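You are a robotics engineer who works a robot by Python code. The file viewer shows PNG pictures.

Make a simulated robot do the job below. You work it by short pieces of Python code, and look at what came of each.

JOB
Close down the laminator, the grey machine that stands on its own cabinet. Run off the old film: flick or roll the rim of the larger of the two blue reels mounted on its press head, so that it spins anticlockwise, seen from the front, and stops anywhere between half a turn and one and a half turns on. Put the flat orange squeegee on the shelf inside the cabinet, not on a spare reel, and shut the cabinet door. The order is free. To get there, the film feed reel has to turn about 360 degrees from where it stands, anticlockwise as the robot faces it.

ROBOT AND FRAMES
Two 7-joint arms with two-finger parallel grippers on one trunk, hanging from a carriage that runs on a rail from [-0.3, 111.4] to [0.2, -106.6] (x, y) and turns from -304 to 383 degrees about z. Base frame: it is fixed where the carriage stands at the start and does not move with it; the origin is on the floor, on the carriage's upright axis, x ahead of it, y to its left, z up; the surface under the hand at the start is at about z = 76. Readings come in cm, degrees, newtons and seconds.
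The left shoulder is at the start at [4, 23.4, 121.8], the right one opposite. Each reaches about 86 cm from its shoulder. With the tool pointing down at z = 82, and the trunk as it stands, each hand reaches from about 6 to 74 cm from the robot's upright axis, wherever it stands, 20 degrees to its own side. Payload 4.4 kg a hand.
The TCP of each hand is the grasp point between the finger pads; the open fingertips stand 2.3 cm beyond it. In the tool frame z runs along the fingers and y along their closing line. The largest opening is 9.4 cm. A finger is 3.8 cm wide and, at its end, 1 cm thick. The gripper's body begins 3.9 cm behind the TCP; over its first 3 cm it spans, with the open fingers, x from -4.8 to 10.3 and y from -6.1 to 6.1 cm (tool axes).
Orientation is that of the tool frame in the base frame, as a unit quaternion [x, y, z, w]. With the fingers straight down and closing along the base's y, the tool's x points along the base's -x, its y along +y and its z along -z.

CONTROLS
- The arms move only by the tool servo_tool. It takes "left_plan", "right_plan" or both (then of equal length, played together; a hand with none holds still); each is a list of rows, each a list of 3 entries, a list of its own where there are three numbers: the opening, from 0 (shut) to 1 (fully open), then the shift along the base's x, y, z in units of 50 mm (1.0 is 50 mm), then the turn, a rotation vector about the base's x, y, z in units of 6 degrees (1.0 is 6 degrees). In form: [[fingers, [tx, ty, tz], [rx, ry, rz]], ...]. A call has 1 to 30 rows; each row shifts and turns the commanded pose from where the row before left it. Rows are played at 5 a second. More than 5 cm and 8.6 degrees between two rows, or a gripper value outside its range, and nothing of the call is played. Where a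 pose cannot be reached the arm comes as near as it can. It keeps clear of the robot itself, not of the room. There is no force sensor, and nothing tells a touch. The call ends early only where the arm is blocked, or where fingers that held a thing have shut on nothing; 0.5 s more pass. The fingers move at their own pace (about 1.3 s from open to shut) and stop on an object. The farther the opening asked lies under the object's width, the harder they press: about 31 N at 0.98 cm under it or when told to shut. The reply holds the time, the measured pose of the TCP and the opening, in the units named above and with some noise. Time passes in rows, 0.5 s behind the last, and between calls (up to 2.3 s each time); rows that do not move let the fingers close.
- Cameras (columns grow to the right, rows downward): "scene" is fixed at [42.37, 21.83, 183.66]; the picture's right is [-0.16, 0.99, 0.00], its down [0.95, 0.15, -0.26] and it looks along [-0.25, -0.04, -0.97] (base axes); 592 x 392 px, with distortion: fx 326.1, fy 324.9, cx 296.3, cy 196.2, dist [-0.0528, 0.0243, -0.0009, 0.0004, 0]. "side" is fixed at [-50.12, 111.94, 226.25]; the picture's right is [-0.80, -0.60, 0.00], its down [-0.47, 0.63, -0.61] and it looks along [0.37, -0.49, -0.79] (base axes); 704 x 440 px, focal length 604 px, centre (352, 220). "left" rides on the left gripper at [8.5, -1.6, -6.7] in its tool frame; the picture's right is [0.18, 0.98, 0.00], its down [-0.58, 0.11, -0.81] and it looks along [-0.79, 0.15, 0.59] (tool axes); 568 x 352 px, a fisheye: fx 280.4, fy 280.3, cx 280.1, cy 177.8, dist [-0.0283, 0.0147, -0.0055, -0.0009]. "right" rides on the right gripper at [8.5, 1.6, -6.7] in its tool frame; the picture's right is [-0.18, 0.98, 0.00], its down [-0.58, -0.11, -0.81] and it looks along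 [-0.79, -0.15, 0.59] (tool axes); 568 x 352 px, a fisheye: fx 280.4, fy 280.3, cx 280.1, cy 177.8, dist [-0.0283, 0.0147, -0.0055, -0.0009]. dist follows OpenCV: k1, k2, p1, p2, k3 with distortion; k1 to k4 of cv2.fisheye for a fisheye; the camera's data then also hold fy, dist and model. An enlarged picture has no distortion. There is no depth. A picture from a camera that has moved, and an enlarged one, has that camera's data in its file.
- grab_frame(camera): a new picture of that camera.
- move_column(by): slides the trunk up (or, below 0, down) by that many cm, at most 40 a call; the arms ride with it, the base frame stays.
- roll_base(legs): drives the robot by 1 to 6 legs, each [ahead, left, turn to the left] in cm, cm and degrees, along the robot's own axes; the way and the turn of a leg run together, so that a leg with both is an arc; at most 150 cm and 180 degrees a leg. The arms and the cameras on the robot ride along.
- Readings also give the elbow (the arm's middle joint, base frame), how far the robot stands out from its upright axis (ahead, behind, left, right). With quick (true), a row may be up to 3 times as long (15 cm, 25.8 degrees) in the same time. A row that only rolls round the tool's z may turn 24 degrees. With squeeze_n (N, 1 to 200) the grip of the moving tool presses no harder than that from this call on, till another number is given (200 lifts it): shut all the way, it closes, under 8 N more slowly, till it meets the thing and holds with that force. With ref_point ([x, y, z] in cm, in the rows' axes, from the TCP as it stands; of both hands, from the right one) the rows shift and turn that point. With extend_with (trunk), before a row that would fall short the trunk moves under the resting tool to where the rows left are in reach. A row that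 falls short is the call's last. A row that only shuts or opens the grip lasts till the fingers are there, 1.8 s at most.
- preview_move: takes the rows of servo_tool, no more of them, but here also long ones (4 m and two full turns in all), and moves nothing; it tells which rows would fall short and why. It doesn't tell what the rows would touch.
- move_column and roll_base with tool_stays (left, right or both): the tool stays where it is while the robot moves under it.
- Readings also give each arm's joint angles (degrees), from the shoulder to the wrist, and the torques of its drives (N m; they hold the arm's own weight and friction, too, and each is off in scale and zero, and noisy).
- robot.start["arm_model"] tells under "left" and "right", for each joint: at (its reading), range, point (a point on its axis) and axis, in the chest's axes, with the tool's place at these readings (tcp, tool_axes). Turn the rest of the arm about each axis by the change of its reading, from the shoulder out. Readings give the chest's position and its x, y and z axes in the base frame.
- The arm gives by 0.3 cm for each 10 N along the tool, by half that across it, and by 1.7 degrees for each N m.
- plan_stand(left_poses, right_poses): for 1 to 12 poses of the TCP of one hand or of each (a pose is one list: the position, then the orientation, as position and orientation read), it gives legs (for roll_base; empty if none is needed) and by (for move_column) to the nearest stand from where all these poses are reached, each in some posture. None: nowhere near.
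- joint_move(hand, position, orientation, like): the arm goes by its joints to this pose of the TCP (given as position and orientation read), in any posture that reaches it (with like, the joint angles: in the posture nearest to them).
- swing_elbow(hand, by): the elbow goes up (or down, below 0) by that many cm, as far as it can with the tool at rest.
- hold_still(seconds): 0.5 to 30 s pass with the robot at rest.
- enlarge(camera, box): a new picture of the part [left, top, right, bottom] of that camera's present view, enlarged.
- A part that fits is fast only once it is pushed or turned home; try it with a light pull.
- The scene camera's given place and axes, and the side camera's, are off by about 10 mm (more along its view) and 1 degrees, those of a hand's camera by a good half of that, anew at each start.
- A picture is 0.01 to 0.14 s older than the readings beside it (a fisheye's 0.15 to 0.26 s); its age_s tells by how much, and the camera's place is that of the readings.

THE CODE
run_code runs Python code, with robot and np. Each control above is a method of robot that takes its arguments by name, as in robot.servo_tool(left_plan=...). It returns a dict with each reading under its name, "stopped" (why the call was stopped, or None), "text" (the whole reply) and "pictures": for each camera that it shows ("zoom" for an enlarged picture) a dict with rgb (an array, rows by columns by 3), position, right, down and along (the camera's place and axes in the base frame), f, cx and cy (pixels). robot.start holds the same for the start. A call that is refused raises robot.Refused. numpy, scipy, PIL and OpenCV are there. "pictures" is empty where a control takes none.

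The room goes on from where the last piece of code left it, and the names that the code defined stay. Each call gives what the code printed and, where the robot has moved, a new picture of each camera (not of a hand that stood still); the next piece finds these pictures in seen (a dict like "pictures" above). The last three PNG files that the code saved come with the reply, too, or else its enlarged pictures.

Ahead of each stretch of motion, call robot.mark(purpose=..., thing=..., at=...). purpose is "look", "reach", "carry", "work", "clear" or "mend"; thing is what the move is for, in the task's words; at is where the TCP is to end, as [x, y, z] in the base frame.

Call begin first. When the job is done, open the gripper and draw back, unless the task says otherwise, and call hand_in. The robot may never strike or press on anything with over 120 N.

Request:
begin()

```text
The code runs in /workdir/runs/start0.
t: 0.0
left_position: [32.0, 40.86, 117.4]
left_orientation: [0.0, 1.0, 0.0, 0.001]
left_grip_width: 9.41
left_joint angles: [9.5, 102.1, 6.3, 131.1, 109.5, -93.8, 41.5]
left_joint torques: [6.53, 15.6, 6.54, -2.9, 0.01, 0.03, 0.04]
left_elbow: [5.63, 59.76, 130.34]
right_position: [55.74, 9.41, 117.99]
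right_orientation: [0.0, 1.0, 0.0, 0.0]
right_grip_width: 9.37
right_joint angles: [98.2, -2.1, -81.1, 64.7, -86.1, 101.2, -112.1]
right_joint torques: [24.16, 1.4, 8.93, -0.56, -0.09, 0.04, 0.08]
right_elbow: [41.15, -19.03, 127.44]
trunk travel left (down, up): [-35.5, 41.5]
robot x, y, heading: [-0.17, 0.02, -0.0]
stands out: [60.8, 9.4, 67.9, 29.4]
chest position: [0.04, 0.0, 121.85]
chest axes: [[1.0, 0.0, 0.0], [0.0, 1.0, 0.0], [0.0, 0.0, 1.0]]
at 0 s; pictures: scene, right, left, side
```

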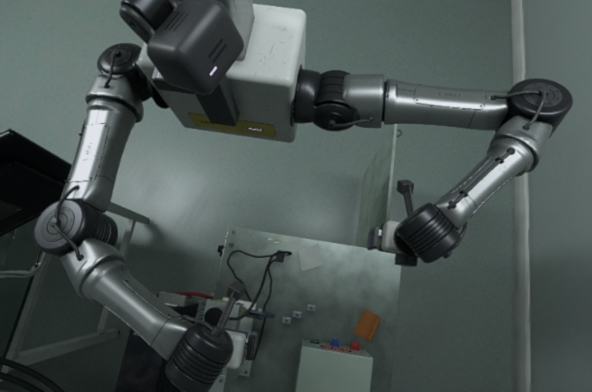

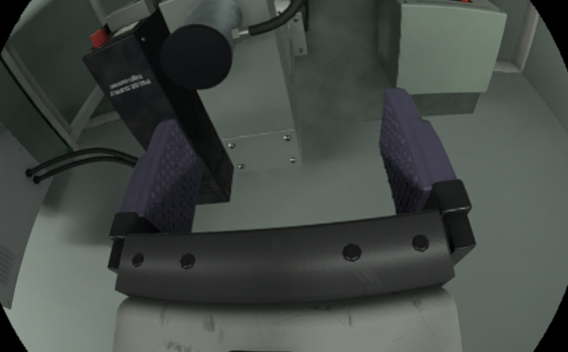

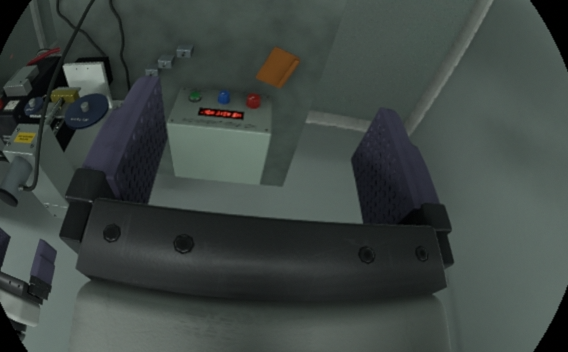

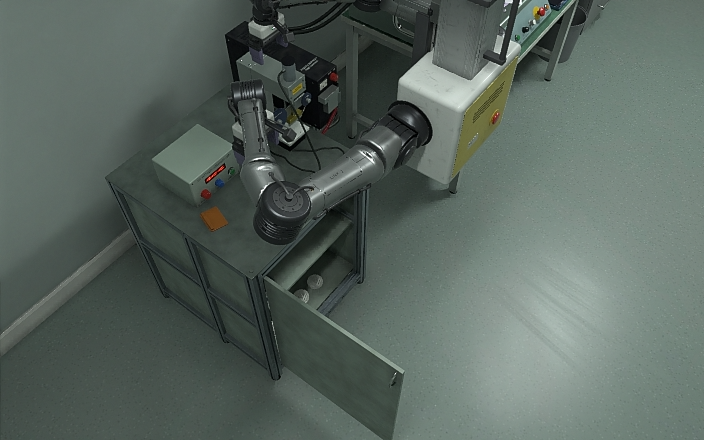

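```python
import json
from PIL import Image
print(robot.start.keys())
print(robot.start['arm_model'])
for k,p in robot.start['pictures'].items():
    print(k,{a:b for a,b in p.items() if a!='rgb'})
z1=robot.enlarge(camera='side',box=[210,10,370,170])
z2=robot.enlarge(camera='side',box=[240,180,420,440])
z3=robot.enlarge(camera='scene',box=[190,220,420,392])
print({a:b for a,b in z1['pictures']['zoom'].items() if a!='rgb'}, z1['pictures']['zoom']['rgb'].shape)
```

```text
dict_keys(['stopped', 'text', 't', 'left_position', 'left_orientation', 'left_grip_width', 'left_joint angles', 'left_joint torques', 'left_elbow', 'right_position', 'right_orientation', 'right_grip_width', 'right_joint angles', 'right_joint torques', 'right_elbow', 'trunk travel left (down, up)', 'robot x, y, heading', 'stands out', 'chest position', 'chest axes', 'pictures', 'arm_model'])
{'left': {'at': [9.5, 102.13, 6.27, 131.12, 109.51, -93.82, 41.46], 'range': [[-66.0, 170.0], [-23.0, 147.0], [-147.0, 147.0], [2.0, 144.0], [-164.0, 164.0], [-115.0, 115.0], [-172.0, 172.0]], 'point': [[4.0, 16.14, 0.0], [4.0, 23.44, 0.0], [3.61, 34.42, 2.33], [5.71, 59.98, 8.61], [15.4, 55.36, 10.34], [31.96, 40.74, 11.82], [31.96, 40.74, 6.32]], 'axis': [[0.0, -1.0, 0.0], [0.9863, 0.0, 0.165], [0.0347, -0.9777, -0.2072], [0.2682, 0.2089, -0.9405], [-0.7481, 0.6602, -0.0667], [-0.6617, -0.7498, -0.0001], [-0.0001, 0.0, 1.0]], 'slides': [False, False, False, False, False, False, False], 'tcp': [31.96, 40.74, -4.38], 'tool_axes': [[-1.0, -0.0006, -0.0001], [-0.0006, 1.0, 0.0], [0.0001, 0.0, -1.0]]}, 'right': {'at': [98.22, -2.14, -81.12, 64.74, -86.12, 101.2, -112.06], 'range': [[-66.0, 170.0], [-23.0, 147.0], [-147.0, 147.0], [2.0, 144.0], [-164.0, 164.0], [-115.0, 115.0], [-172.0, 172.0]], 'point': [[4.0, -16.14, 0.0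], [4.0, -23.43, 0.0], [15.11, -23.01, 1.61], [40.86, -18.95, 5.82], [47.57, -10.69, 8.05], [55.74, 9.43, 12.35], [55.74, 9.43, 6.85]], 'axis': [[0.0, -1.0, 0.0], [0.143, 0.0, -0.9897], [0.989, 0.0374, 0.1429], [-0.1356, -0.1542, 0.9787], [0.369, 0.9089, 0.1943], [-0.9266, 0.3761, 0.0], [0.0, 0.0001, -1.0]], 'slides': [False, False, False, False, False, False, False], 'tcp': [55.74, 9.43, -3.85], 'tool_axes': [[-1.0, 0.0006, 0.0], [0.0006, 1.0, 0.0001], [0.0, 0.0001, -1.0]]}}
scene {'position': array([ 42.37,  21.83, 183.66]), 'right': array([-0.1589,  0.9873,  0.    ]), 'down': array([ 0.9546,  0.1536, -0.2554]), 'along': array([-0.2521, -0.0406, -0.9668]), 'f': 326.1, 'cx': 296.3, 'cy': 196.2, 'fy': 324.9, 'dist': array([-0.0528,  0.0243, -0.0009,  0.0004,  0.    ]), 'model': 'radial', 'age_s': 0.054}
right {'position': array([ 47.16,  10.95, 124.72]), 'right': array([ 0.1836,  0.983 , -0.0012]), 'down': array([ 0.5815, -0.1076,  0.8064]), 'along': array([ 0.7925, -0.1488, -0.5914]), 'f': 280.4, 'cx': 280.1, 'cy': 177.8, 'fy': 280.3, 'dist': array([-0.0283,  0.0147, -0.0055, -0.0009]), 'model': 'fisheye', 'age_s': 0.165}
left {'position': array([ 23.55,  38.96, 124.08]), 'right': array([-1.859e-01,  9.826e-01, -6.000e-04]), 'down': array([0.5806, 0.1104, 0.8067]), 'along': array([ 0.7926,  0.1496, -0.591 ]), 'f': 280.4, 'cx': 280.1, 'cy': 177.8, 'fy': 280.3, 'dist': array([-0.0283,  0.0147, -0.0055, -0.0009]), 'model': 'fisheye', 'age_s': 0.226}
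side {'position': array([-50.12, 111.94, 226.25]), 'right': array([-0.8027, -0.5963,  0.    ]), 'down': array([-0.471 ,  0.6341, -0.6132]), 'along': array([ 0.3657, -0.4923, -0.7899]), 'f': 604.4, 'cx': 352.0, 'cy': 220.0, 'age_s': 0.037}
{'position': array([-50.12, 111.94, 226.25]), 'right': array([-0.8027, -0.5963,  0.    ]), 'down': array([-0.471 ,  0.6341, -0.6132]), 'along': array([ 0.3657, -0.4923, -0.7899]), 'f': 1662.2, 'cx': 522.5, 'cy': 577.5, 'age_s': 0.037} (440, 704, 3)
at 0 s; pictures: 002_zoom.png, 003_zoom.png, 004_zoom.png
```

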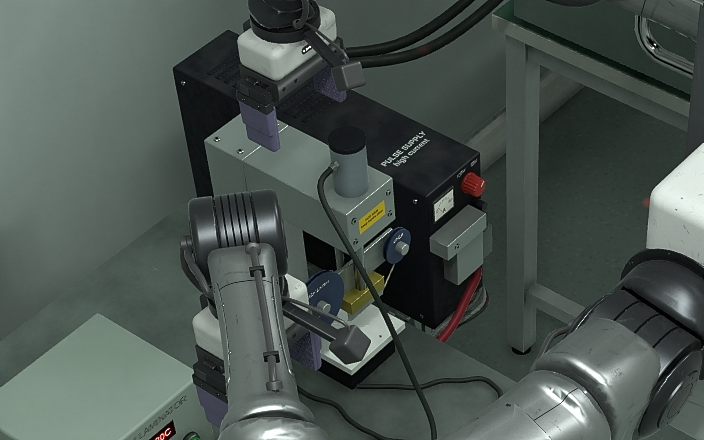

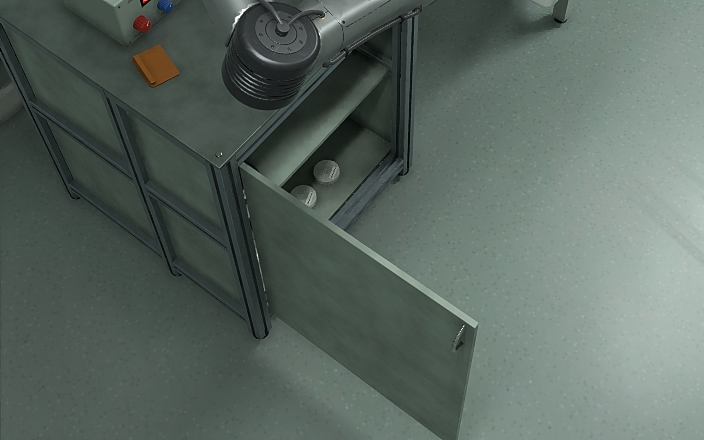

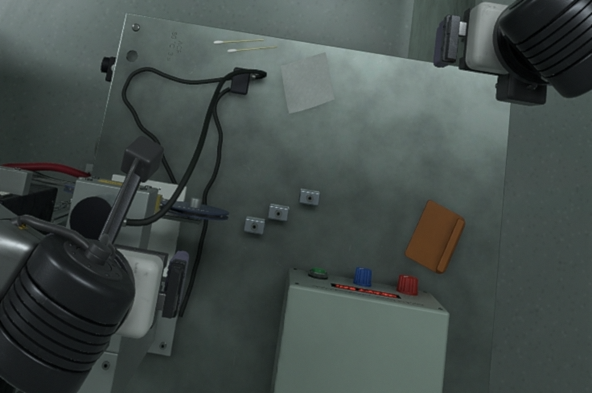

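```python
import cv2
from scipy.spatial.transform import Rotation as Rot
def ray(p,u,v):
    f=p['f']; fy=p.get('fy',f)
    K=np.array([[f,0,p['cx']],[0,fy,p['cy']],[0,0,1.]])
    pt=np.array([[[u,v]]],float)
    m=p.get('model')
    if m=='fisheye': x,y=cv2.fisheye.undistortPoints(pt,K,np.array(p['dist'],float))[0,0]
    elif m=='radial': x,y=cv2.undistortPoints(pt,K,np.array(p['dist'],float))[0,0]
    else: x,y=(u-p['cx'])/f,(v-p['cy'])/fy
    d=x*np.array(p['right'])+y*np.array(p['down'])+np.array(p['along'])
    return np.array(p['position'],float), d/np.linalg.norm(d)
def proj(p,X):
    X=np.atleast_2d(np.array(X,float))-p['position']
    c=np.stack([X@p['right'],X@p['down'],X@p['along']],1)
    f=p['f']; fy=p.get('fy',f)
    K=np.array([[f,0,p['cx']],[0,fy,p['cy']],[0,0,1.]])
    m=p.get('model')
    if m=='fisheye': uv=cv2.fisheye.projectPoints(c[None],np.zeros(3),np.zeros(3),K,np.array(p['dist'],float))[0][0]
    elif m=='radial': uv=cv2.projectPoints(c,np.zeros(3),np.zeros(3),K,np.array(p['dist'],float))[0][:,0]
    else: uv=np.stack([f*c[:,0]/c[:,2]+p['cx'],fy*c[:,1]/c[:,2]+p['cy']],1)
    return uv
def hit(p,u,v,val,ax=2):
    o,d=ray(p,u,v); return o+d*(val-o[ax])/d[ax]
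def tri(*obs):
    A=np.zeros((3,3));b=np.zeros(3);rs=[]
    for p,u,v in obs:
        o,d=ray(p,u,v);M=np.eye(3)-np.outer(d,d);A+=M;b+=M@o;rs.append((o,d))
    X=np.linalg.solve(A,b)
    return X.round(2),[round(float(np.linalg.norm(np.cross(X-o,d))),2) for o,d in rs]
def zoom(cam,box):
    return robot.enlarge(camera=cam,box=box)['pictures']['zoom']
np.set_printoptions(suppress=True,precision=2)
S0=robot.start['pictures']
Z1,Z2,Z3=[z['pictures']['zoom'] for z in (z1,z2,z3)]
a1=zoom('left',[20,60,140,140])
a2=zoom('scene',[220,285,320,345])
a3=zoom('side',[250,75,340,135])
```

```text
at 0 s; pictures: 005_zoom.png, 006_zoom.png, 007_zoom.png
```

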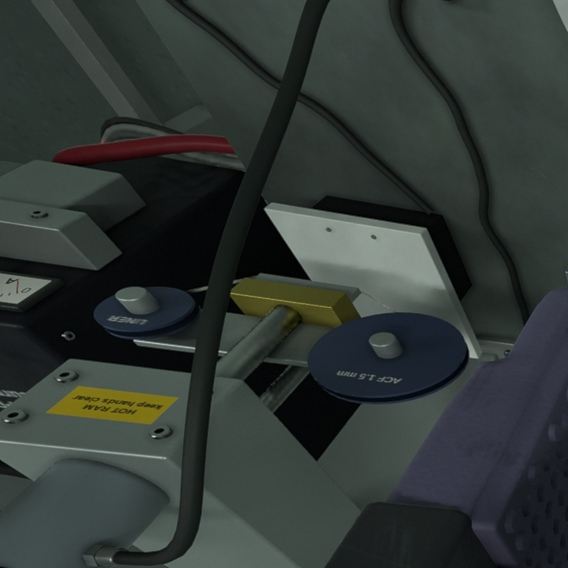

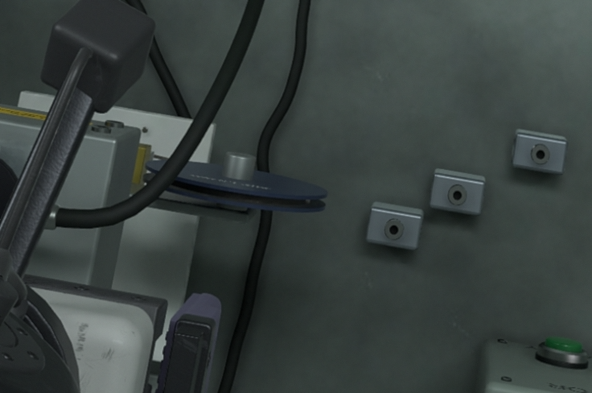

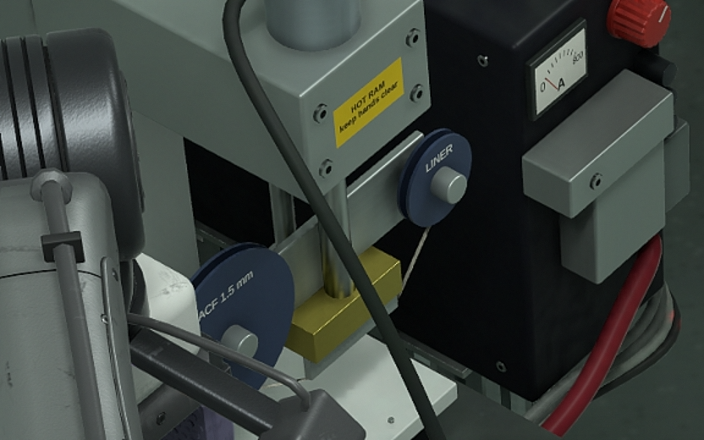

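```python
b1=zoom('left',[235,35,325,95])
b2=zoom('scene',[325,295,415,355])
b3=zoom('side',[170,188,260,248])
```

```text
at 0 s; pictures: 008_zoom.png, 009_zoom.png, 010_zoom.png
```

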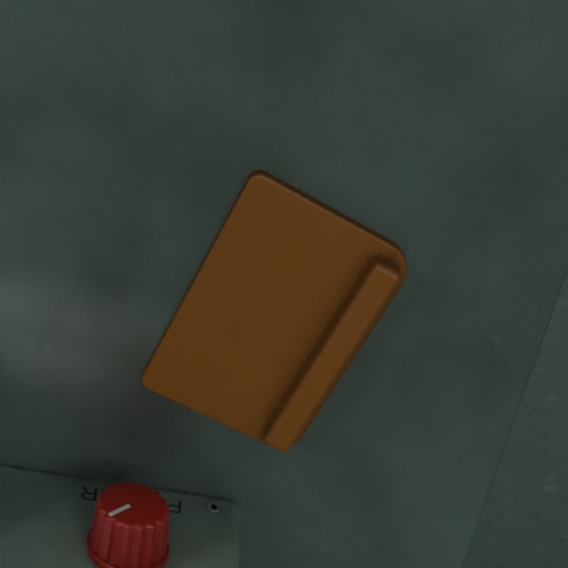

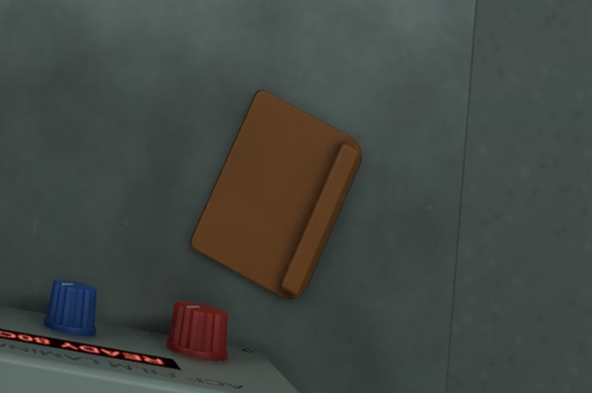

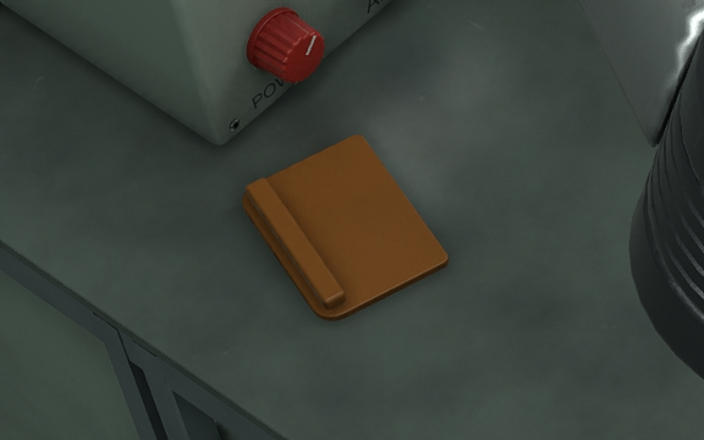

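```python
pts={'A':[(258,171),(260,90),(449,262)],'B':[(143,382),(191,244),(359,135)],'C':[(405,257),(361,147),(323,318)],
'R1':[(386,270),(350,149),(333,298)],'R2':[(277,443),(290,290),(257,184)],'knob':[(132,500),(201,306),(301,59)]}
for k,v in pts.items():
    print(k,tri((b1,*v[0]),(b2,*v[1]),(b3,*v[2])), tri((b1,*v[0]),(b2,*v[1])), [hit(p,*uv,76.5) for p,uv in zip((b1,b2,b3),v)])
print('hub',tri((a1,383,340),(a2,240,155),(a3,244,346)),tri((a1,383,340),(a2,240,155)))
print('hub2',tri((a1,131,294),(a3,456,189)))
print('table corners', hit(Z3,127,14,76),hit(Z3,510,85,76),hit(Z2,220,168,76),hit(S0['side'],106,175,76))
c1=zoom('scene',[340,110,430,260])
c2=zoom('side',[250,190,390,330])
c3=zoom('side',[340,340,430,440])
```

```text
A (array([47.24, 43.43, 78.36]), [1.19, 0.55, 0.84]) (array([46.98, 43.29, 77.84]), [0.82, 0.82]) [array([47.34, 42.62, 76.5 ]), array([47.27, 44.38, 76.5 ]), array([49.35, 42.83, 76.5 ])]
B (array([54.74, 40.9 , 78.55]), [1.26, 0.53, 1.01]) (array([54.47, 40.77, 77.87]), [0.81, 0.81]) [array([55.04, 40.04, 76.5 ]), array([54.88, 41.81, 76.5 ]), array([57.35, 40.1 , 76.5 ])]
C (array([49.27, 48.52, 78.06]), [1.4, 0.67, 1.12]) (array([48.91, 48.38, 77.42]), [0.93, 0.93]) [array([49.13, 47.62, 76.5 ]), array([49.13, 49.57, 76.5 ]), array([51.54, 48.16, 76.5 ])]
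R1 (array([49.35, 47.85, 78.72]), [1.3, 0.64, 1.0]) (array([49.04, 47.74, 78.11]), [0.88, 0.88]) [array([49.66, 47.13, 76.5 ]), array([49.31, 49.04, 76.5 ]), array([51.95, 47.15, 76.5 ])]
R2 (array([56.03, 45.61, 78.83]), [1.31, 0.63, 1.05]) (array([55.8 , 45.56, 78.  ]), [0.86, 0.86]) [array([56.53, 44.9 , 76.5 ]), array([56.17, 46.78, 76.5 ]), array([58.95, 44.68, 76.5 ])]
knob (array([57.01, 41.01, 81.88]), [1.37, 0.58, 1.2]) (array([56.67, 40.88, 81.13]), [0.84, 0.84]) [array([59.85, 40.2 , 76.5 ]), array([57.57, 42.6 , 76.5 ]), array([62.46, 38.51, 76.5 ])]
hub (array([50.38, 13.47, 95.6 ]), [0.99, 0.31, 0.91]) (array([50.31, 13.33, 94.54]), [0.44, 0.44])
hub2 (array([52.89, -3.81, 91.43]), [0.71, 0.71])
table corners [28.16 -3.22 76.  ] [29.53 54.5  76.  ] [29.83 53.35 76.  ] [96.75 52.02 76.  ]
at 0 s; pictures: 011_zoom.png, 012_zoom.png, 013_zoom.png
```

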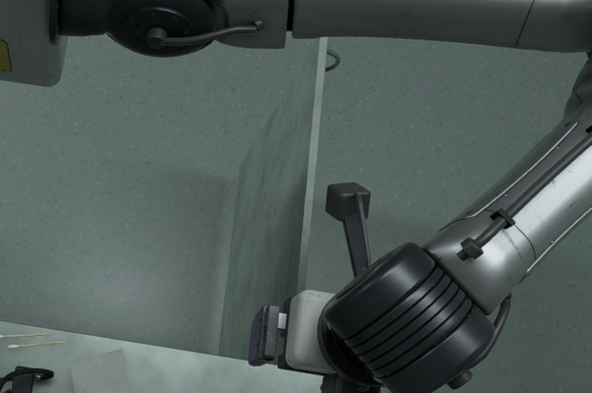

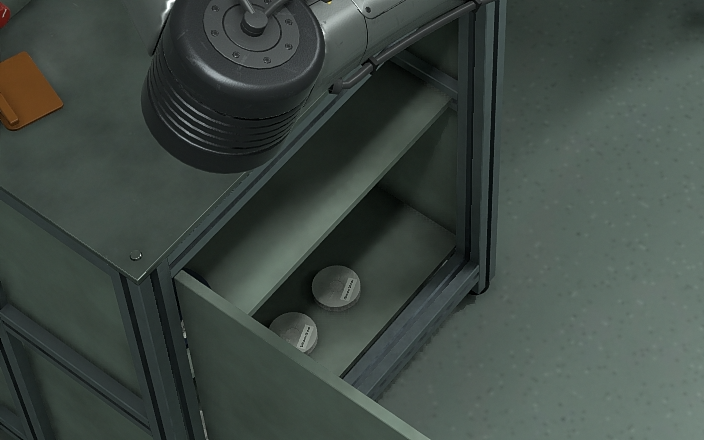

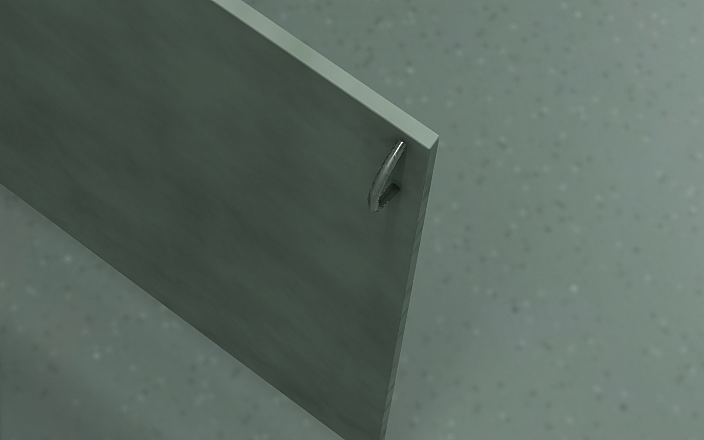

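```python
d1=zoom('side',[235,15,315,75])
d2=zoom('left',[0,220,80,330])
d3=zoom('side',[215,105,305,180])
```

```text
at 0 s; pictures: 014_zoom.png, 015_zoom.png, 016_zoom.png
```

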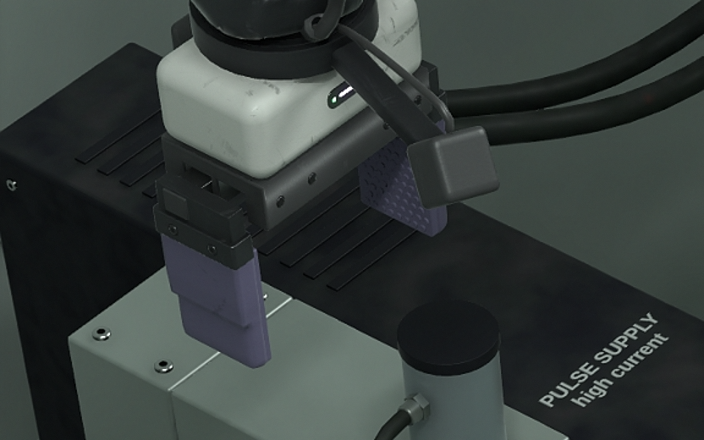

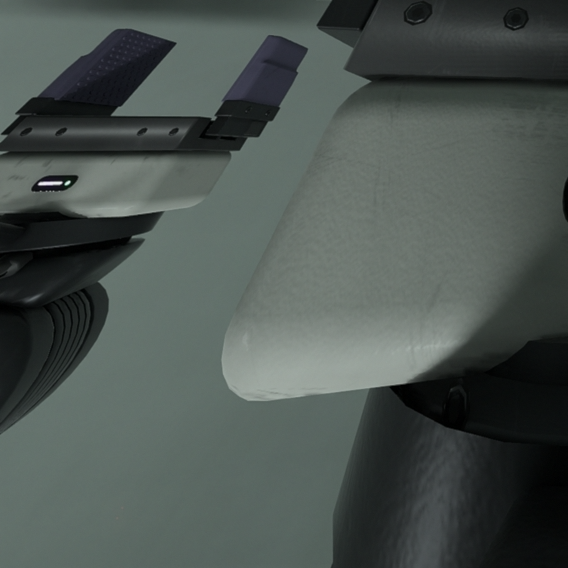

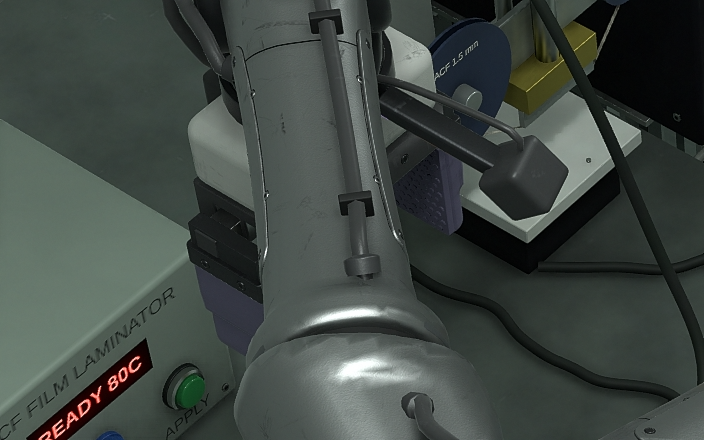

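```python
e1=zoom('left',[40,0,220,120])
e2=zoom('scene',[210,222,330,302])
e3=zoom('side',[290,130,400,205])
```

```text
at 0 s; pictures: 017_zoom.png, 018_zoom.png, 019_zoom.png
```

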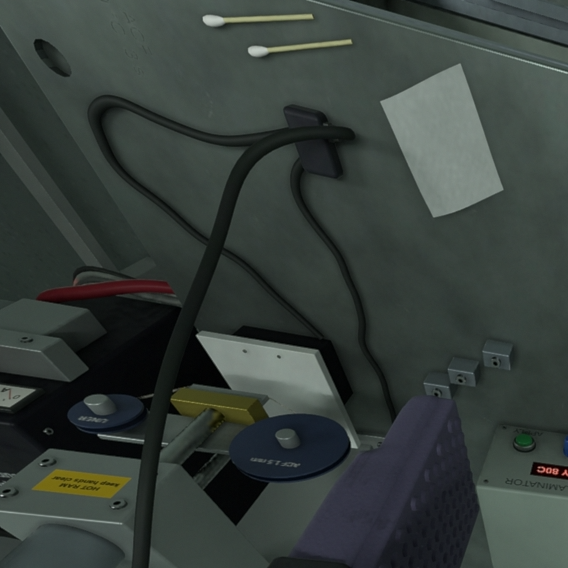

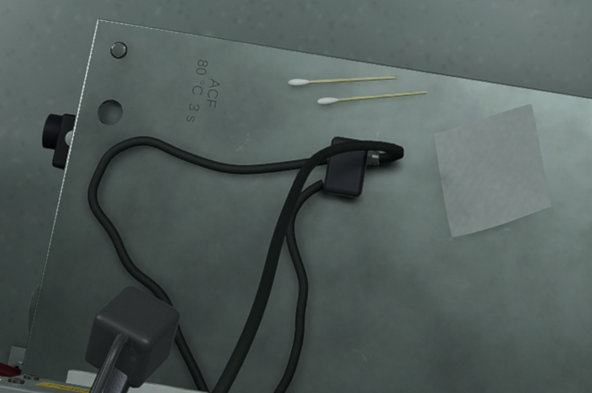

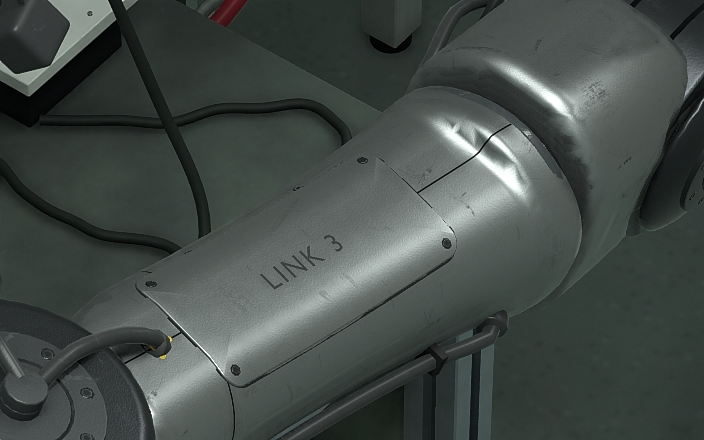

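```python
f1=zoom('left',[155,75,295,200])
f2=zoom('side',[140,118,260,215])
f3=zoom('right',[370,0,520,125])
```

```text
at 0 s; pictures: 020_zoom.png, 021_zoom.png, 022_zoom.png
```

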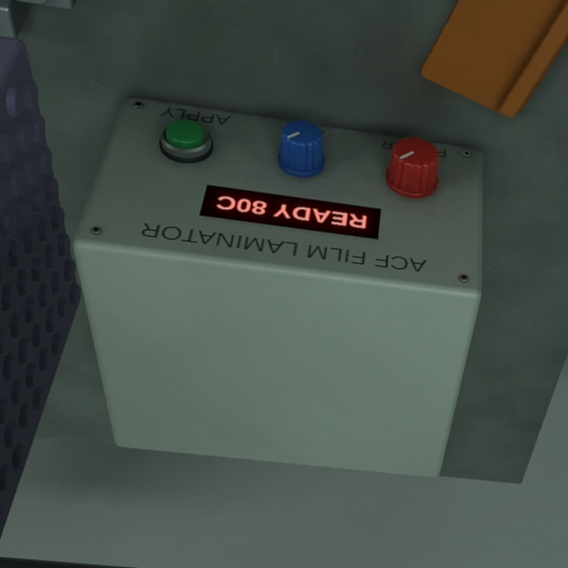

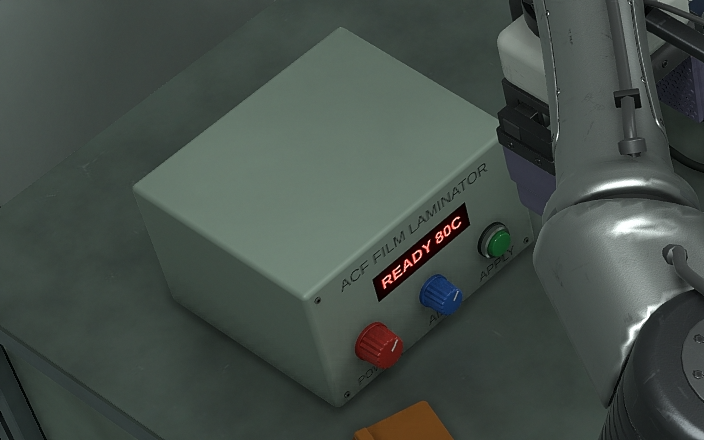

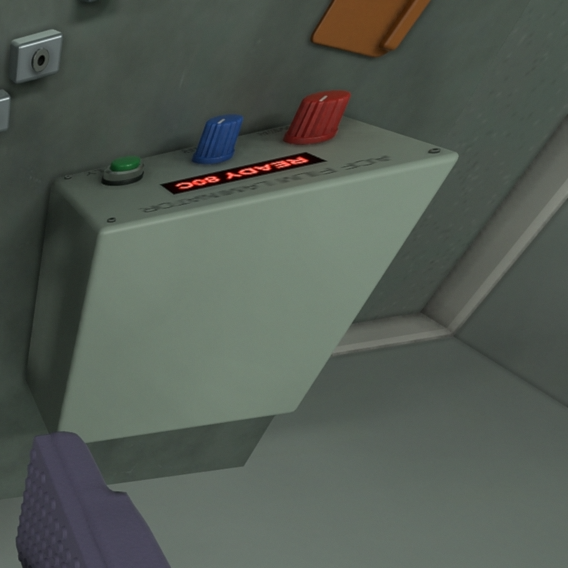

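```python
g1=zoom('left',[70,60,210,200])
g2=zoom('left',[325,95,465,235])
g3=zoom('right',[110,0,330,180])
for g in (g1,g2,e1,f1,a1): print(g['position'],g['along'],g['f'],g['cx'],g['cy'])
```

```text
[ 23.55  38.96 124.08] [ 0.79  0.15 -0.59] 724.7 753.5 458.7
[ 23.55  38.96 124.08] [ 0.79  0.15 -0.59] 864.4 -140.0 335.1
[ 23.55  38.96 124.08] [ 0.79  0.15 -0.59] 428.3 662.7 574.9
[ 23.55  38.96 124.08] [ 0.79  0.15 -0.59] 1006.1 511.5 450.9
[ 23.55  38.96 124.08] [ 0.79  0.15 -0.59] 567.4 882.2 526.1
at 0 s; pictures: 023_zoom.png, 024_zoom.png, 025_zoom.png
```

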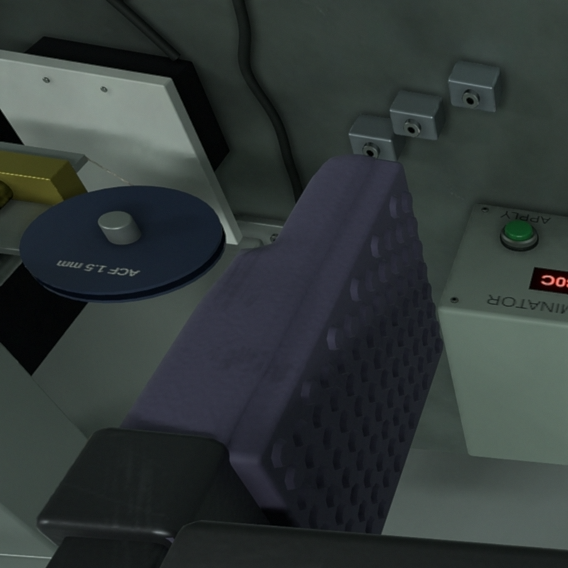

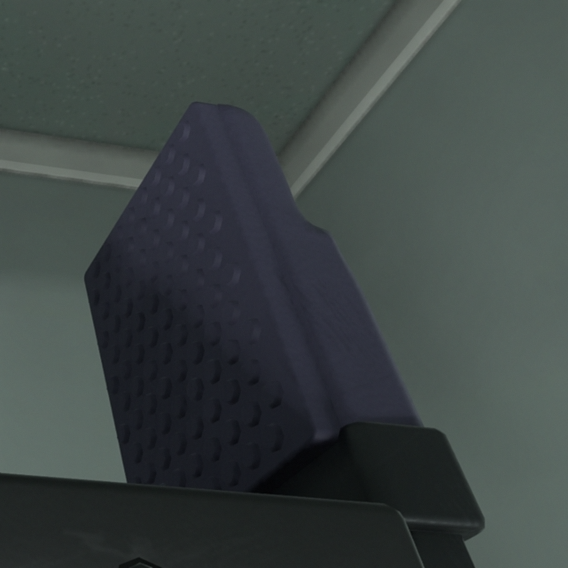

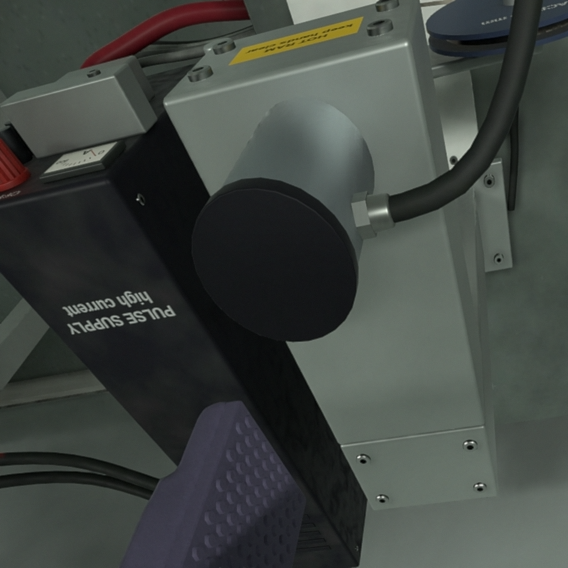

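```python
from scipy.optimize import least_squares
for n,ps in {'left':[a1,b1,d2,e1,f1,g1,g2,S0['left']],'right':[f3,g3,S0['right']],'scene':[Z3,a2,b2,c1,e2,S0['scene']],'side':[Z1,Z2,a3,b3,c2,c3,d1,d3,e3,f2,S0['side']]}.items():
    for p in ps: p['cam']=n
OBS={
's1':[(f1,138,104),(f2,527,240),(f3,68,177),(Z3,293,273)],
's2':[(f1,467,154),(f2,347,394),(b2,248,350)],
's3':[(f1,96,230),(f3,111,220),(a2,505,379)],
's4':[(f1,463,278),(f2,317,300),(f3,434,151),(Z3,439,308)],
'dp1':[(f1,207,185),(f2,469,225),(f3,161,184)],'dp2':[(f1,200,215),(f2,466,203),(f3,173,196)],
'dp3':[(f1,381,208),(f2,379,302),(f3,309,152)],'dp4':[(f1,379,239),(f2,373,280),(f3,327,161)],
'tfar':[(f1,522,483),(f3,244,465),(S0['side'],106,175)],
'p1':[(e1,381,101),(e2,434,133)],'p2':[(e1,460,64),(e2,531,104)],'p3':[(e1,503,189),(e2,551,206)],'p4':[(e1,434,217),(e2,452,237)],
'w1':[(e1,313,17),(e2,396,77)],'w2':[(e1,352,42),(e2,426,93)],'hole':[(e1,53,57),(e2,110,112)],
'bl1':[(g1,471,99),(a2,540,154),(f3,41,60)],'bl2':[(g1,413,128),(a2,457,195)],'bl3':[(g1,371,151),(a2,393,230)],
'hub':[(a1,383,340),(a3,244,346),(a2,240,155)],'hub2':[(a1,131,294),(a3,456,189)],
'h1':[(a1,66,375),(a3,418,92),(g3,222,44)],'h2':[(a1,13,415),(a3,414,38),(g3,199,70)],'h3':[(a1,160,431),(a3,329,168),(g3,386,1)],'h4':[(e1,119,503),(a3,322,114),(g3,379,24)],
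'ph1':[(a1,329,230),(a3,391,420)],'ph2':[(a1,374,237),(a2,146,130)],
'ps':[(a1,39,214),(a3,597,181),(g3,93,73)],'ps2':[(a1,68,336),(a3,483,61),(g3,140,199)],
'ts1':[(g3,470,445),(d1,163,366)],'ts2':[(g3,480,487),(d1,101,333)],
'A':[(b1,258,171),(b2,260,90),(b3,449,262)],'B':[(b1,143,382),(b2,191,244),(b3,359,135),(f3,313,40)],'C':[(b1,405,257),(b2,361,147),(b3,323,318)],
'R1':[(b1,386,270),(b2,350,149),(b3,333,298)],'R2':[(b1,277,443),(b2,290,290),(b3,257,184),(f3,391,45)],
}
def toolpt(r,h,p): return np.array(r[h+'_position'])+Rot.from_quat(r[h+'_orientation']).apply(p)
st=robot.start
KN=[(d1,186,334,toolpt(st,'right',[-1.83,5.6,2.23])),(d1,256,367,toolpt(st,'right',[1.83,5.6,2.23])),(d1,434,236,toolpt(st,'right',[1.85,-4.75,2.25])),
(d3,455,234,toolpt(st,'left',[1.85,-4.75,2.25])),
(d2,270,35,toolpt(st,'right',[1.85,4.75,2.25])),(d2,176,43,toolpt(st,'right',[-1.85,-4.75,2.25]))]
for p,u,v,X in KN: print(u,v,proj(p,X))
for p,u,v,t in [(g1,402,162,[1.85,-4.75,2.25]),(g1,444,345,[-1.85,-4.75,2.25]),(g2,193,102,[1.85,4.75,2.25]),(g2,84,277,[-1.85,4.75,2.25])]:
    print(u,v,proj(p,toolpt(st,'left',t)))
CAMS=['left','right','scene','side']
DEL={c:np.zeros(6) for c in CAMS}
def cor(p,d=None):
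    if d is None: d=DEL[p['cam']]
    R=np.stack([p['right'],p['down'],p['along']],1)
    R2=R@Rot.from_rotvec(np.radians(d[3:])).as_matrix()
    q=dict(p); q['position']=p['position']+R@d[:3]; q['right'],q['down'],q['along']=R2.T
    return q
def nrm(p,u,v):
    o,d=ray(p,u,v); R=np.stack([p['right'],p['down'],p['along']],1); return np.linalg.solve(R,d)
def BA(extra=None):
    names=list(OBS)
    x0=np.concatenate([DEL[c] for c in CAMS]+[tri(*[(cor(p),u,v) for p,u,v in OBS[n]])[0] for n in names])
    items=[(p,nrm(p,u,v),i,None) for i,n in enumerate(names) for p,u,v in OBS[n]]+[(p,nrm(p,u,v),-1,X) for p,u,v,X in KN]
    Rs=np.array([np.stack([p['right'],p['down'],p['along']],1) for p,_,_,_ in items]); Ps=np.array([p['position'] for p,_,_,_ in items])
    Ds=np.array([d for _,d,_,_ in items]); ci=np.array([CAMS.index(p['cam']) for p,_,_,_ in items]); pi=np.array([i for _,_,i,_ in items])
    XK=np.array([X if X is not None else np.zeros(3) for *_,X in items])
    def res(x):
        D=x[:24].reshape(4,6);P=x[24:].reshape(-1,3)
        Rd=Rot.from_rotvec(np.radians(D[:,3:])).as_matrix()
        o=Ps+np.einsum('nij,nj->ni',Rs,D[ci,:3]); d=np.einsum('nij,njk,nk->ni',Rs,Rd[ci],Ds)
        X=np.where(pi[:,None]>=0,P[pi],XK)
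        e=np.cross(X-o,d)/np.where(pi>=0,0.07,0.12)[:,None]
        pr=D/np.array([[.4]*3+[.45]*3]*2+[[.7,.7,1.5,.7,.7,.7]]*2)
        ex=extra(dict(zip(names,P)),D) if extra else []
        return np.concatenate([e.ravel(),pr.ravel(),ex])
    s=least_squares(res,x0,loss='soft_l1',f_scale=2)
    for i,c in enumerate(CAMS): DEL[c]=s.x[6*i:6*i+6]
    P=dict(zip(names,s.x[24:].reshape(-1,3)))
    e=np.linalg.norm(s.fun[:3*len(items)].reshape(-1,3),axis=1)
    print('cost',s.cost,'bad',[(names[it[2]] if it[2]>=0 else 'K',it[0]['cam'],round(x,1)) for it,x in zip(items,e) if x>2])
    return P
def extra(P,D):
    return np.array([(P['dp1'][2]-P['dp3'][2])/.05,(P['s1'][2]-P['s2'][2])/.05,(P['s3'][2]-P['s4'][2])/.05,(P['tfar'][2]-P['hole'][2])/.15,(P['w2'][2]-.15-P['hole'][2])/.15,(P['s2'][0]-P['s4'][0])/.05,(P['s2'][1]-P['s4'][1])/.05])
P=BA(extra)
print(DEL)
for k,v in P.items(): print(k,v)
```

```text
186 334 [[188.59 373.83]]
256 367 [[258.22 409.26]]
434 236 [[431.05 277.84]]
455 234 [[450.44 266.84]]
270 35 [[277.67  38.94]]
176 43 [[188.47  45.57]]
402 162 [[464.51 193.85]]
444 345 [[491.23 373.37]]
193 102 [[258.94 136.97]]
84 277 [[136.85 306.13]]
cost 283.9170073269314 bad [('s1', 'right', np.float64(2.2)), ('s1', 'scene', np.float64(7.2)), ('tfar', 'left', np.float64(3.0)), ('tfar', 'side', np.float64(5.2)), ('bl1', 'scene', np.float64(50.3)), ('bl1', 'right', np.float64(11.2)), ('h3', 'left', np.float64(3.7)), ('h3', 'side', np.float64(24.9)), ('K', 'side', np.float64(3.6))]
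{'left': array([ 0.64,  0.31,  0.29, -0.3 ,  0.04,  0.17]), 'right': array([ 0.09,  0.01, -0.59, -0.15, -0.18, -0.24]), 'scene': array([ 0.82,  0.25, -0.54, -0.09, -0.95,  0.33]), 'side': array([-0.86, -0.15,  2.18, -0.3 ,  0.31, -0.54])}
s1 [59.89 26.07 77.2 ]
s2 [59.82 43.99 77.21]
s3 [59.84 26.23 87.13]
s4 [59.81 43.99 87.12]
dp1 [59.8  30.72 82.91]
dp2 [59.85 30.67 85.1 ]
dp3 [59.74 39.59 82.91]
dp4 [59.8  39.57 85.1 ]
tfar [92.8  53.42 76.61]
p1 [32.8  19.9  76.38]
p2 [29.82 26.11 76.46]
p3 [36.34 28.38 76.42]
p4 [39.4  22.16 76.37]
w1 [29.47 16.74 76.53]
w2 [30.18 18.94 76.59]
hole [34.82 -2.19 76.5 ]
bl1 [53.63 25.02 73.32]
bl2 [52.93 22.76 79.17]
bl3 [55.13 19.74 79.19]
hub [51.41 12.83 93.63]
hub2 [51.4  -1.22 92.63]
h1 [ 50.34   1.99 100.72]
h2 [ 50.31   2.04 103.69]
h3 [ 49.86   8.41 103.63]
h4 [ 50.35   7.97 103.58]
ph1 [52.43  3.08 81.28]
ph2 [52.09  6.52 81.78]
ps [ 52.45 -12.32  84.82]
ps2 [ 57.34 -10.3   90.89]
ts1 [ 67.06   8.   105.17]
ts2 [ 70.61   8.01 105.19]
A [47.99 43.46 76.35]
B [55.64 40.9  76.56]
C [49.94 48.64 76.3 ]
R1 [50.03 47.96 76.96]
R2 [56.77 45.7  77.14]
at 0 s; pictures: none, as the robot has not moved
```

```python
OBS['bl1']=[(g1,471,99),(a2,540,154)]; OBS['bl2']=[(g1,413,128),(a2,457,195),(f3,41,60)]
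OBS['h3']=[(a3,329,168),(g3,386,1)]; OBS['s1']=OBS['s1'][:3]; OBS['tfar']=OBS['tfar'][:2]; del OBS['ph1']
KN=KN[:6]+[(p,u,v,toolpt(st,'left',t)) for p,u,v,t in [(g1,402,162,[1.85,-4.75,2.25]),(g1,444,345,[-1.85,-4.75,2.25]),(g2,193,102,[1.85,4.75,2.25]),(g2,84,277,[-1.85,4.75,2.25])]]*3
P=BA(extra)
print(DEL)
for k,v in P.items(): print(k,v)
for p,u,v,X in KN[:10]: print(u,v,proj(cor(p),X))
zt=P['hole'][2]
print('table',hit(cor(e2),98,19,zt),hit(cor(Z3),510,85,zt),hit(cor(c2),138,280,zt))
# reel face
for xf in (52.3,52.6,52.9):
    pts=np.array([hit(cor(g1),u,v,xf,0) for u,v in [(20,248),(30,222),(70,197),(130,185),(185,193),(215,212),(225,235),(205,265),(160,285),(100,294),(50,285)]])
    A=np.c_[2*pts[:,1:],np.ones(len(pts))]; s=np.linalg.lstsq(A,(pts[:,1:]**2).sum(1),rcond=None)[0]
    print(xf,s[:2],np.sqrt(s[2]+s[0]**2+s[1]**2))
print('flanges',hit(cor(a2),328,194,93.6),hit(cor(a2),326,205,93.6))
```

```text
cost 24.377338244817718 bad [('C', 'side', np.float64(2.1)), ('K', 'side', np.float64(2.0))]
{'left': array([ 0.77,  0.42, -0.02, -0.32,  0.29,  0.39]), 'right': array([-0.09,  0.09, -0.57, -0.22, -0.02, -0.05]), 'scene': array([ 0.32,  0.06, -1.57, -0.09, -0.63,  0.19]), 'side': array([-0.41,  0.53,  0.31, -0.27,  0.18, -0.29])}
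s1 [60.04 26.34 76.87]
s2 [60.09 44.43 76.87]
s3 [60.11 26.39 86.83]
s4 [60.1  44.42 86.83]
dp1 [60.07 30.96 82.55]
dp2 [60.12 30.91 84.75]
dp3 [60.02 39.95 82.55]
dp4 [60.07 39.92 84.79]
tfar [93.95 54.37 75.8 ]
p1 [32.7  20.   75.85]
p2 [29.68 26.3  75.97]
p3 [36.29 28.61 75.94]
p4 [39.4  22.3  75.85]
w1 [29.33 16.79 75.99]
w2 [30.05 19.   75.94]
hole [34.79 -2.42 75.79]
bl1 [50.4  26.92 78.73]
bl2 [53.14 22.91 78.65]
bl3 [55.37 19.85 78.67]
hub [51.62 12.75 93.23]
hub2 [51.49 -1.34 92.3 ]
h1 [ 50.46   1.8  100.43]
h2 [ 50.42   1.84 103.45]
h3 [ 50.42   7.81 100.43]
h4 [ 50.47   7.85 103.36]
ph2 [52.3   6.42 81.23]
ps [ 52.65 -12.67  84.23]
ps2 [ 57.6  -10.66  90.39]
ts1 [ 67.35   7.86 105.  ]
ts2 [ 70.93   7.87 105.06]
A [48.1  43.93 75.97]
B [55.87 41.31 76.15]
C [50.06 49.17 75.96]
R1 [50.16 48.48 76.63]
R2 [57.01 46.18 76.76]
186 334 [[188.27 331.53]]
256 367 [[258.1  367.41]]
434 236 [[431.9  236.83]]
455 234 [[449.53 234.32]]
270 35 [[266.64  35.29]]
176 43 [[177.01  42.97]]
402 162 [[402.48 161.42]]
444 345 [[443.43 348.05]]
193 102 [[194.32  99.02]]
84 277 [[ 85.38 274.9 ]]
table [28.55 -4.62 75.79] [30.15 54.08 75.79] [28.6  54.36 75.79]
52.3 [12.97 93.45] 4.260019739687293
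52.6 [12.69 93.12] 4.304600436102423
52.9 [12.41 92.8 ] 4.349181132519981
flanges [52.57 17.03 93.6 ] [53.05 17.02 93.6 ]
at 0 s; pictures: none, as the robot has not moved
```

```python
def zoom(cam,box):
    p=robot.enlarge(camera=cam,box=[int(round(b)) for b in box])['pictures']['zoom']; p['cam']=cam; return p
h1=zoom('side',[300,180,390,245])
h2=zoom('side',[300,245,390,310])
h3=zoom('side',[235,255,325,320])
def save(p,name,gain=1.0,pts=None,scale=1):
    im=(255*np.clip(p['rgb']/255.*gain,0,1)**0.8).astype(np.uint8)
    if scale!=1: im=cv2.resize(im,None,fx=scale,fy=scale,interpolation=cv2.INTER_CUBIC)
    im=np.ascontiguousarray(im)
    if pts is not None:
        for u,v in proj(cor(p),pts):
            if abs(u)<1e4 and abs(v)<1e4: cv2.circle(im,(int(round((u+.5)*scale-.5)),int(round((v+.5)*scale-.5))),2,(255,0,0),-1)
    Image.fromarray(im).save(name)
save(h1,'h1.png',1.8);save(h2,'h2.png',1.8);save(h3,'h3.png',1.8)
```

```text
at 0 s; pictures: h1.png, h2.png, h3.png
```

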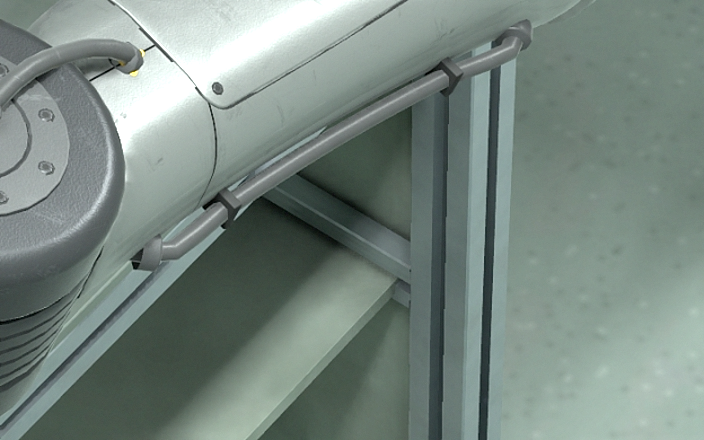

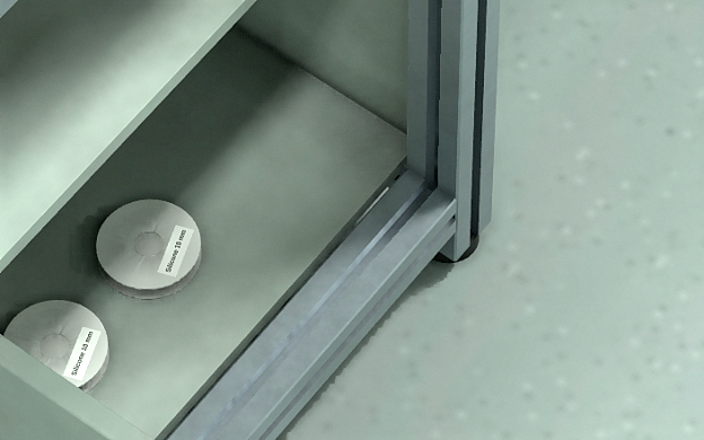

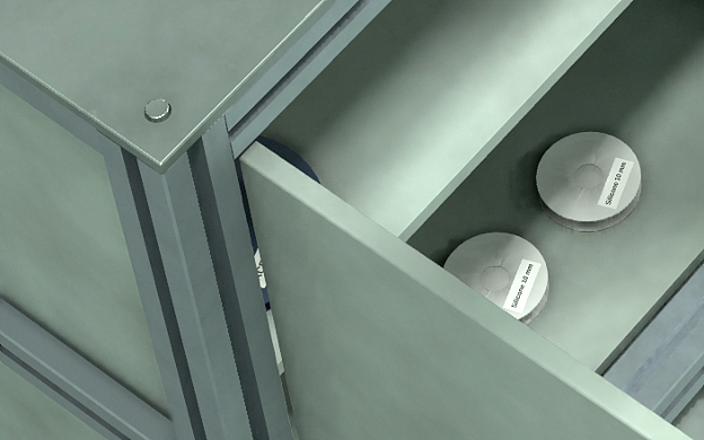

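```python
H1,H2,H3,C1,C3=[cor(p) for p in (h1,h2,h3,c1,c3)]
print('foot',hit(H2,458,247,0.5))
for x in (29.2,29.6,30): print('post edge',x,hit(H1,468,200,x,0),hit(H2,456,200,x,0),hit(H2,455,261,x,0), 'other',hit(H1,510,200,x,0))
for y in (0.6,0,-1): print('shelf corner',y,hit(H1,398,278,y,1),'rail',hit(H1,411,242,y,1),hit(H1,411,272,y,1),hit(H1,411,310,y,1))
for z in (40,42,44,46): print('shelf edge',z,hit(H1,398,278,z),hit(H3,400,236,z),'reel',hit(H3,258,137,z+1),hit(H3,300,155,z+1),hit(H3,320,182,z+1),hit(H3,260,270,z+1))
print('top rail',hit(H3,231,158,29.6,0),hit(H3,393,0,29.6,0),hit(H3,227,118,29.6,0))
for z in (69,70,71): print('door',z,hit(H3,241,160,z),hit(H3,257,142,z),hit(C3,428,149,z),hit(C3,439,137,z),'scene',hit(C1,327,40,z),hit(C1,320,40,z),hit(C1,305,285,z))
print('handle',hit(C3,403,143,49.5,1),hit(C3,396,188,49.5,1),hit(C1,340,60,62))
# hose
hs=[(55,217),(100,219),(140,199),(180,155),(220,90),(252,10)]
hose_scene=[ray(cor(a2),*uv) for uv in hs]+[ray(cor(e2),*uv) for uv in [(262,300),(280,240),(295,190),(320,157),(360,147)]]
cl=np.array([(112,557),(150,558),(178,545),(188,515),(197,430),(207,350),(228,260),(262,175),(290,100),(315,0)],float)
cl2=np.array([(215,250),(232,190),(250,155),(290,136),(345,133)],float)
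def dens(c): return np.concatenate([np.linspace(c[i],c[i+1],30) for i in range(len(c)-1)])
lr=[ray(cor(a1),*uv) for uv in dens(cl)]+[ray(cor(e1),*uv) for uv in dens(cl2)]
sr=[ray(cor(Z1),*uv) for uv in dens(np.array([(331,168),(322,180),(322,197),(340,232),(365,280),(390,325),(415,375),(430,415),(434,440)],float))]
for o,d in hose_scene:
    best=min(((abs(np.dot(o2-o,np.cross(d,d2)))/np.linalg.norm(np.cross(d,d2)),i) for i,(o2,d2) in enumerate(sr)))
    o2,d2=sr[best[1]]; t=np.linalg.lstsq(np.c_[d,-d2],o2-o,rcond=None)[0]; print('hose',o+t[0]*d,round(best[0],2))
```

```text
foot [29.36 -2.31  0.5 ]
post edge 29.2 [29.2  -1.55 51.69] [29.2  -1.7   7.05] [29.2  -1.79 -0.39] other [29.2  -5.65 47.59]
post edge 29.6 [29.6  -2.13 50.82] [29.6  -2.27  5.94] [29.6  -2.37 -1.53] other [29.6  -6.24 46.69]
post edge 30 [30.   -2.7  49.94] [30.   -2.85  4.84] [30.   -2.95 -2.67] other [30.   -6.84 45.79]
shelf corner 0.6 [32.29  0.6  44.54] rail [31.43  0.6  48.47] [31.4   0.6  45.78] [31.37  0.6  42.31]
shelf corner 0 [32.74  0.   43.57] rail [31.87  0.   47.52] [31.84  0.   44.82] [31.81  0.   41.33]
shelf corner -1 [33.47 -1.   41.94] rail [32.59 -1.   45.93] [32.57 -1.   43.21] [32.53 -1.   39.69]
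shelf edge 40 [34.35 -2.2  40.  ] [34.31 36.33 40.  ] reel [43.85 36.63 41.  ] [41.32 36.13 41.  ] [39.37 36.76 41.  ] [38.33 42.67 41.  ]
shelf edge 42 [33.45 -0.97 42.  ] [33.4  37.15 42.  ] reel [42.83 37.45 43.  ] [40.33 36.96 43.  ] [38.4  37.58 43.  ] [37.38 43.42 43.  ]
shelf edge 44 [32.54  0.27 44.  ] [32.49 37.97 44.  ] reel [41.82 38.27 45.  ] [39.34 37.78 45.  ] [37.44 38.4  45.  ] [36.42 44.18 45.  ]
shelf edge 46 [31.63  1.5  46.  ] [31.59 38.79 46.  ] reel [40.8  39.09 47.  ] [38.36 38.61 47.  ] [36.47 39.22 47.  ] [35.47 44.93 47.  ]
top rail [29.6  49.87 69.5 ] [29.6  38.8  69.05] [29.6  49.63 72.52]
door 69 [29.43 49.48 69.  ] [29.49 48.34 69.  ] [-21.33  49.59  69.  ] [-21.44  48.52  69.  ] scene [-21.82  50.51  69.  ] [-21.66  49.47  69.  ] [16.16 50.52 69.  ]
door 70 [28.92 49.88 70.  ] [28.98 48.74 70.  ] [-21.52  49.99  70.  ] [-21.63  48.93  70.  ] scene [-21.27  50.27  70.  ] [-21.11  49.24  70.  ] [16.39 50.27 70.  ]
door 71 [28.41 50.28 71.  ] [28.47 49.15 71.  ] [-21.7   50.39  71.  ] [-21.81  49.33  71.  ] scene [-20.71  50.03  71.  ] [-20.55  49.01  71.  ] [16.62 50.03 71.  ]
handle [-19.53  49.5   67.25] [-19.54  49.5   60.1 ] [-22.54  54.53  62.  ]
hose [ 53.35   7.91 109.17] 0.01
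hose [ 53.29   9.43 108.13] 0.0
hose [ 52.39  10.73 107.72] 0.14
hose [ 50.13  12.53 112.16] 0.0
hose [ 48.03  12.92 106.93] 0.0
hose [ 44.98  13.05 101.98] 0.03
hose [ 44.84  13.18 102.16] 0.02
hose [41.69 13.   96.88] 0.03
hose [38.61 12.63 89.93] 0.01
hose [36.24 13.46 86.47] 0.0
hose [36.04 16.48 96.94] 0.02
at 0 s; pictures: none, as the robot has not moved
```

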